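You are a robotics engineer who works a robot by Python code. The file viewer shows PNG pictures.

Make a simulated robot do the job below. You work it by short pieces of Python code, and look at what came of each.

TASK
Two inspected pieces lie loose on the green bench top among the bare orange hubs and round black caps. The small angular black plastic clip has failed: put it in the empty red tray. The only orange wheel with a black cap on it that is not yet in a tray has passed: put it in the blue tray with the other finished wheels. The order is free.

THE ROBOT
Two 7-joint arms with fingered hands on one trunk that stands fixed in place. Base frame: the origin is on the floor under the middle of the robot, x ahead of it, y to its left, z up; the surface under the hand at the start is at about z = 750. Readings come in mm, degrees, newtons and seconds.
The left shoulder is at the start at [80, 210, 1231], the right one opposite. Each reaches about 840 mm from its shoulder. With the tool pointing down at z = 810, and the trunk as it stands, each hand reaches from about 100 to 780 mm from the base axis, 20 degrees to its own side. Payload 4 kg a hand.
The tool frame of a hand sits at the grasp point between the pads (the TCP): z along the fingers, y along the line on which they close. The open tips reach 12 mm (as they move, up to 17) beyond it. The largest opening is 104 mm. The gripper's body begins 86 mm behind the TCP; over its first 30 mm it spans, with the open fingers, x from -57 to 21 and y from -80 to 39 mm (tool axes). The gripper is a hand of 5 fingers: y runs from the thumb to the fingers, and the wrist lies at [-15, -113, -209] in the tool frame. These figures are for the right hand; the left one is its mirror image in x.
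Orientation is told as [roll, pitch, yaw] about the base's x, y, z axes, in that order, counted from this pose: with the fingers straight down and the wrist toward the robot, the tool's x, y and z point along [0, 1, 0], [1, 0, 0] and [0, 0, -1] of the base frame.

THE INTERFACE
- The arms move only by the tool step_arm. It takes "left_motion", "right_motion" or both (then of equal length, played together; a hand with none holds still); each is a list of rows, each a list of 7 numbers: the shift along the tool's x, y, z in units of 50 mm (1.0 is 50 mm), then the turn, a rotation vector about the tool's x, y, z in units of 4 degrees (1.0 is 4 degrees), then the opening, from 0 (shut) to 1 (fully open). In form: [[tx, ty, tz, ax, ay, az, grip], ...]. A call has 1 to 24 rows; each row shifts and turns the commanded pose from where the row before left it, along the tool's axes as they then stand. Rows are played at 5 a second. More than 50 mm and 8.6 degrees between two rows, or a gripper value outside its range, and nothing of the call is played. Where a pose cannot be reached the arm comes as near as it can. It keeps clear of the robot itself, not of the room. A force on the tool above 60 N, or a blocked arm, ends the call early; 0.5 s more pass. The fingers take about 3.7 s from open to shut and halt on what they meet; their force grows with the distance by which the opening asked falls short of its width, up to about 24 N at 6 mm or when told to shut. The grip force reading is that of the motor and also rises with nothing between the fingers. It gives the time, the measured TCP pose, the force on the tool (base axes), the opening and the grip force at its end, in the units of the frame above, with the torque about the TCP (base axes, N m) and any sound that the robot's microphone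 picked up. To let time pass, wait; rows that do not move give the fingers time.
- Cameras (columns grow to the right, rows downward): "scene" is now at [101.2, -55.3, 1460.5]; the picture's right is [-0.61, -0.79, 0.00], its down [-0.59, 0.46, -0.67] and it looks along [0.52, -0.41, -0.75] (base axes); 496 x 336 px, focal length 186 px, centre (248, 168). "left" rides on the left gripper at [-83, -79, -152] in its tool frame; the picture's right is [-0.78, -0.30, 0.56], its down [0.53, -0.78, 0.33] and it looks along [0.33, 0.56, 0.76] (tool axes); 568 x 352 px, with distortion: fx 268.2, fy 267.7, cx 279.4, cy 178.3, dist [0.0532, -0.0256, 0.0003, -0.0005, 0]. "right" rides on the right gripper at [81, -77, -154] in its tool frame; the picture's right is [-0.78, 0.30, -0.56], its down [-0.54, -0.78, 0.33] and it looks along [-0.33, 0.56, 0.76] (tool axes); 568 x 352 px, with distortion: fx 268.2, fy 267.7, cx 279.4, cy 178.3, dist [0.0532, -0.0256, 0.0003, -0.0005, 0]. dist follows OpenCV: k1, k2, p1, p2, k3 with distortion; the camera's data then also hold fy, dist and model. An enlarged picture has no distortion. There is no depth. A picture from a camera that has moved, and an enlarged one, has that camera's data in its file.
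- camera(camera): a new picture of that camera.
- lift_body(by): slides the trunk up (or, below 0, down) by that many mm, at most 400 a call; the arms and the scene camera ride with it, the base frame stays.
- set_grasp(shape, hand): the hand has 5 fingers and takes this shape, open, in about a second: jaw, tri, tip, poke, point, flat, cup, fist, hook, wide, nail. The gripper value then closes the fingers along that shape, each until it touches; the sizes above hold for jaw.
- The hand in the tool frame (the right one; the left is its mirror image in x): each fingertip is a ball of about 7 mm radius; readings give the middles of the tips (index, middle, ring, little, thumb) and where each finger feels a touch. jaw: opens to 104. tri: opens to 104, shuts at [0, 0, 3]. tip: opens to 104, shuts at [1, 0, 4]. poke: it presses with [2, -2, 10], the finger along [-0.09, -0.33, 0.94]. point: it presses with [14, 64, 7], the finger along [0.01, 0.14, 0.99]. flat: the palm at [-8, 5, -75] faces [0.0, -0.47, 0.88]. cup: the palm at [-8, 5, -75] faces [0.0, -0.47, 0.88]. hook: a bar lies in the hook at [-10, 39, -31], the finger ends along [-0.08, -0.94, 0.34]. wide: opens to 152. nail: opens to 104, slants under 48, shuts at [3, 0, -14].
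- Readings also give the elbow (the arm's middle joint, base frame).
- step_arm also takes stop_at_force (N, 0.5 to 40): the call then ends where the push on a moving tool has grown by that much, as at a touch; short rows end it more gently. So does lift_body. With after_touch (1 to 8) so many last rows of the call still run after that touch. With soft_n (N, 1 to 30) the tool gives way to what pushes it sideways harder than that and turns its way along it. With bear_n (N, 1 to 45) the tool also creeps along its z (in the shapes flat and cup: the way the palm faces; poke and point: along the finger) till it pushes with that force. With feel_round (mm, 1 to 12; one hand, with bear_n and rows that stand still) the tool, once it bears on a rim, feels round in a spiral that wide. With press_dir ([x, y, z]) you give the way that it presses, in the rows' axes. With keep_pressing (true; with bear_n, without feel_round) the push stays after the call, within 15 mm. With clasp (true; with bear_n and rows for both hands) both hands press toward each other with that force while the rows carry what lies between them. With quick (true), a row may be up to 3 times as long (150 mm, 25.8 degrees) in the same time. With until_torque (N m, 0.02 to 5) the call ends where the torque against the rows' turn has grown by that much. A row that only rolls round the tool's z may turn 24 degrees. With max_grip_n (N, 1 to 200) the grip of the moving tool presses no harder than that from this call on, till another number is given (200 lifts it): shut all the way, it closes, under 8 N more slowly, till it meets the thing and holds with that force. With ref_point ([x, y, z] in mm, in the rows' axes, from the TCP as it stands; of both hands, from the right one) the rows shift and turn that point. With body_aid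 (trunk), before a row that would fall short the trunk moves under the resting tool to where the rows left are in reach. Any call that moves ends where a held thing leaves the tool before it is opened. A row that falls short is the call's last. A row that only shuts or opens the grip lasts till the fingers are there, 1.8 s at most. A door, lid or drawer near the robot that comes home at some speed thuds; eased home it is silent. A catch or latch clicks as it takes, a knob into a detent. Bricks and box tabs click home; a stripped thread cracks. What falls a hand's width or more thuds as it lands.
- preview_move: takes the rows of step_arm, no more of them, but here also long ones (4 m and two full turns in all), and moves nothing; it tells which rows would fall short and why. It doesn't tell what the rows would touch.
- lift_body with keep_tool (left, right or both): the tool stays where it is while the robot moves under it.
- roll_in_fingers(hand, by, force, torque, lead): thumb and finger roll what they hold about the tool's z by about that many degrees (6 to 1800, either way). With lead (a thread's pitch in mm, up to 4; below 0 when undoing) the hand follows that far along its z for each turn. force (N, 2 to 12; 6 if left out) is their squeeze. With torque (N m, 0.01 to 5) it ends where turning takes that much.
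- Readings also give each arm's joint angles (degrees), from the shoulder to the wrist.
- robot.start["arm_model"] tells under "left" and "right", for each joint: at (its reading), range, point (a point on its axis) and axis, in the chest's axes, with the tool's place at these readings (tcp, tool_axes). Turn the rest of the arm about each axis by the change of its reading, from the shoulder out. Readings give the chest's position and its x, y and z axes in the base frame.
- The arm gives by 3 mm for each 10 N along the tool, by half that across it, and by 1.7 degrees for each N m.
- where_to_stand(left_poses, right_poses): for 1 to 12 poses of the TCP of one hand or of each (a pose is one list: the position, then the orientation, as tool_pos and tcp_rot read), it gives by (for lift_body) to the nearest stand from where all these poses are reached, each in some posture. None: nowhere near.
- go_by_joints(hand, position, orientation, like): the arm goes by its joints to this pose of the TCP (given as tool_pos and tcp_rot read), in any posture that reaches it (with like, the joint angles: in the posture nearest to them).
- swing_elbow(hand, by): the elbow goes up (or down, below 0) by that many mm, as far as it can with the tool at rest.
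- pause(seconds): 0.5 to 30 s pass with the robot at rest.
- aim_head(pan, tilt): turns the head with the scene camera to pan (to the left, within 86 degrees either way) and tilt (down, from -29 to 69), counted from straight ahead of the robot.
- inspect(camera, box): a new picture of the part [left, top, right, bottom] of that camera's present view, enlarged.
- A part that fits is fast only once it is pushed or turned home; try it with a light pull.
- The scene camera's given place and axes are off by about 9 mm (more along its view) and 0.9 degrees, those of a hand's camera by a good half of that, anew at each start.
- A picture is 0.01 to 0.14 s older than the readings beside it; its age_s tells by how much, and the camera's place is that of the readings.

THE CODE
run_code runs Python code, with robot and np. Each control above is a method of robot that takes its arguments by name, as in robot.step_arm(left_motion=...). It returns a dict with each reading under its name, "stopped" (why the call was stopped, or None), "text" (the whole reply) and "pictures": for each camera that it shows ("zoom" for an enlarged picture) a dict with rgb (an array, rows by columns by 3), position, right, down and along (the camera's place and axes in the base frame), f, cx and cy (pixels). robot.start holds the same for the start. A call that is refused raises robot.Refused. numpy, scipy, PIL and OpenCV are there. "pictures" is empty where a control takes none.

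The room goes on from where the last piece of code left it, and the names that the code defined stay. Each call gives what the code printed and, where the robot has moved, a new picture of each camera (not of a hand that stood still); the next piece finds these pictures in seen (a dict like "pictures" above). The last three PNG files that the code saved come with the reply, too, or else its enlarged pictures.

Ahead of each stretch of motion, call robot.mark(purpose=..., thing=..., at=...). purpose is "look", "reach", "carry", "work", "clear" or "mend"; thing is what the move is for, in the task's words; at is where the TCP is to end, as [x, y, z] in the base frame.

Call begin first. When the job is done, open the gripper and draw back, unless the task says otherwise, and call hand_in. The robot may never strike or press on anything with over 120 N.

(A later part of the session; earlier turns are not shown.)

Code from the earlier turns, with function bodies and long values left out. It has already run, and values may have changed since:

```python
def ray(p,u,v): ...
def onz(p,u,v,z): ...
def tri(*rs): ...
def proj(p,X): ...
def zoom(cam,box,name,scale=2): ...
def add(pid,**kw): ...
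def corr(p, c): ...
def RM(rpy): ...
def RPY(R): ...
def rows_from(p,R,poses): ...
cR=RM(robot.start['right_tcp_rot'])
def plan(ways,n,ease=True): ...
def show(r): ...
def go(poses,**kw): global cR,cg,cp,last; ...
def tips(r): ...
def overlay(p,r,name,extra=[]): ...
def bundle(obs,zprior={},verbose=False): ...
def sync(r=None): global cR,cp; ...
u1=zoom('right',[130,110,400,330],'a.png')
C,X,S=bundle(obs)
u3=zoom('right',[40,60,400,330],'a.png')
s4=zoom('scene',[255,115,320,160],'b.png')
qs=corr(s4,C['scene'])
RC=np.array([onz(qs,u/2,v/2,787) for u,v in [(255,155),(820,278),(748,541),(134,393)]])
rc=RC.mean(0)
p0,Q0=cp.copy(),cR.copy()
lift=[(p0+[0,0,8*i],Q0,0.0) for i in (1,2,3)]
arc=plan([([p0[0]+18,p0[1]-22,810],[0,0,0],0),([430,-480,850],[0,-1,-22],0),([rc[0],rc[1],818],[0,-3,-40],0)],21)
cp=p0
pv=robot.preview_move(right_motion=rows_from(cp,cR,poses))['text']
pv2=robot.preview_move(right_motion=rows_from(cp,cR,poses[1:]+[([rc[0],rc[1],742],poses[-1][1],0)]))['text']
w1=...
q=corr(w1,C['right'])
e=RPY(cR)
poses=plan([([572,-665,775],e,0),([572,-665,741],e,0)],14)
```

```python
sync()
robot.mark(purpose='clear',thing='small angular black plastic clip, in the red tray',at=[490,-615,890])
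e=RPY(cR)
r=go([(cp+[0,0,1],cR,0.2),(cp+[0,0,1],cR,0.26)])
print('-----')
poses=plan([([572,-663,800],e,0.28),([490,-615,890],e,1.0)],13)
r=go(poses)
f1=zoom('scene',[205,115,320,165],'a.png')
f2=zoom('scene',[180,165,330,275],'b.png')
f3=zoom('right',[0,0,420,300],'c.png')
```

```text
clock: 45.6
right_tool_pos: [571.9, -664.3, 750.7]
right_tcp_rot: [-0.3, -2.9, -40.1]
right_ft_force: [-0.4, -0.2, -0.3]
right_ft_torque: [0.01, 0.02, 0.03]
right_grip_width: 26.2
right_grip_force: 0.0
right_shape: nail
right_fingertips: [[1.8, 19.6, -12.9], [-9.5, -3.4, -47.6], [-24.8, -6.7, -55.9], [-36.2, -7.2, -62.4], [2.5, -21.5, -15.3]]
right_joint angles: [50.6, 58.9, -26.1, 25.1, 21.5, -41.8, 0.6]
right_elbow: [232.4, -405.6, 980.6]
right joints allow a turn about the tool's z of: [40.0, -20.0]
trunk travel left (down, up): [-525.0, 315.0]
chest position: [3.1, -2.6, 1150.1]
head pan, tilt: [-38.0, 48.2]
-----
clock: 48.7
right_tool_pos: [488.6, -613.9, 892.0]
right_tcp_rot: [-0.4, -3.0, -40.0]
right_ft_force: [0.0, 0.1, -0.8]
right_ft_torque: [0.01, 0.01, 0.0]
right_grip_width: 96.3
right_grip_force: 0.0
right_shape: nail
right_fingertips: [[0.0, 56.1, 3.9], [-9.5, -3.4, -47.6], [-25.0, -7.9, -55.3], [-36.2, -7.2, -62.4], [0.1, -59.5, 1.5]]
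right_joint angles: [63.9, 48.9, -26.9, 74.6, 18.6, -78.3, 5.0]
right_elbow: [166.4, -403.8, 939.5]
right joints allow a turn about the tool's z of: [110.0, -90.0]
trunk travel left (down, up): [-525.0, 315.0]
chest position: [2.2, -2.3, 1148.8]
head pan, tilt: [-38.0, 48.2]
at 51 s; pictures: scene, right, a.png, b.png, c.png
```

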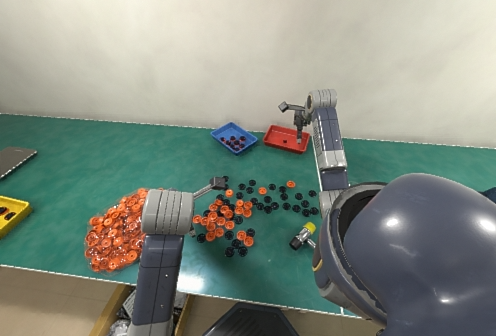

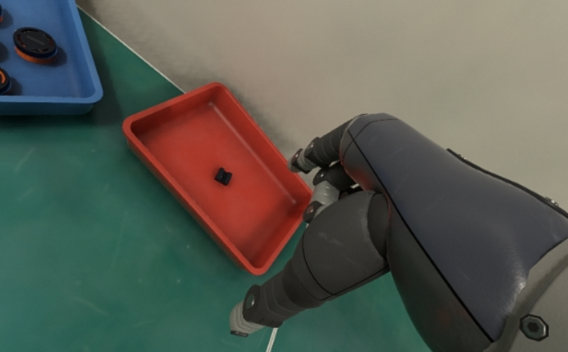

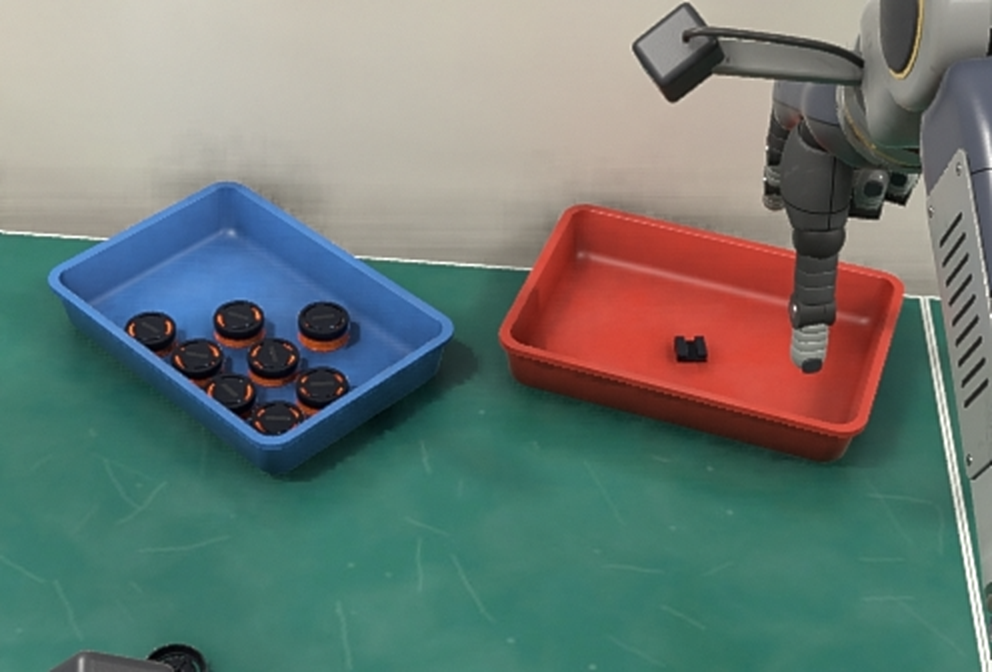

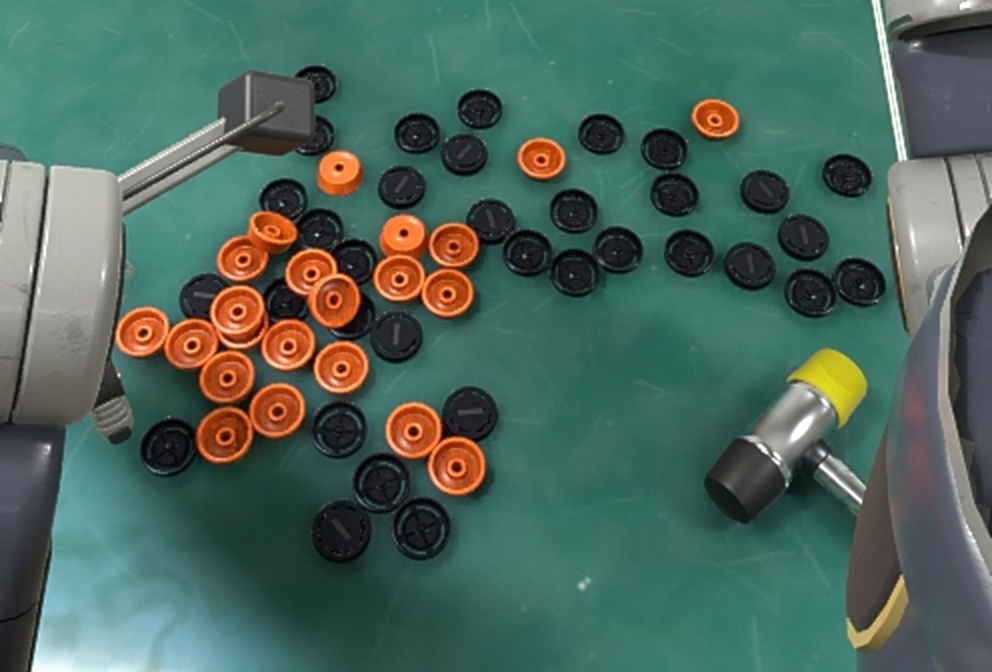

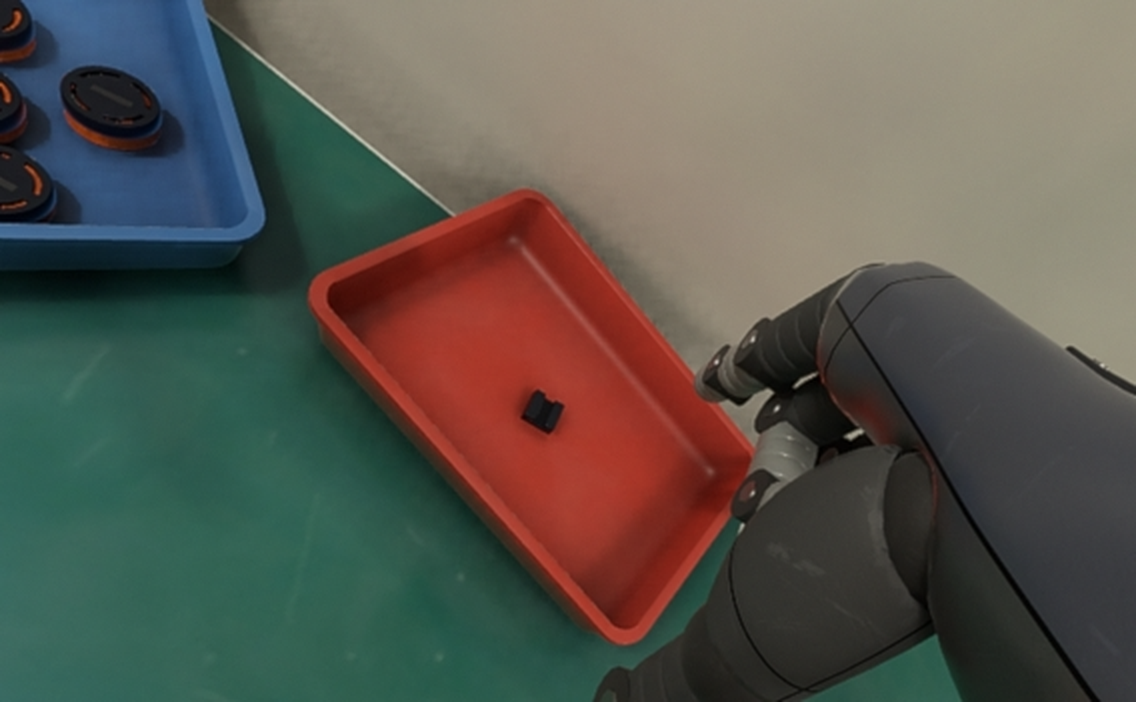

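Request:
hand_in()

```text
Handed in.
```

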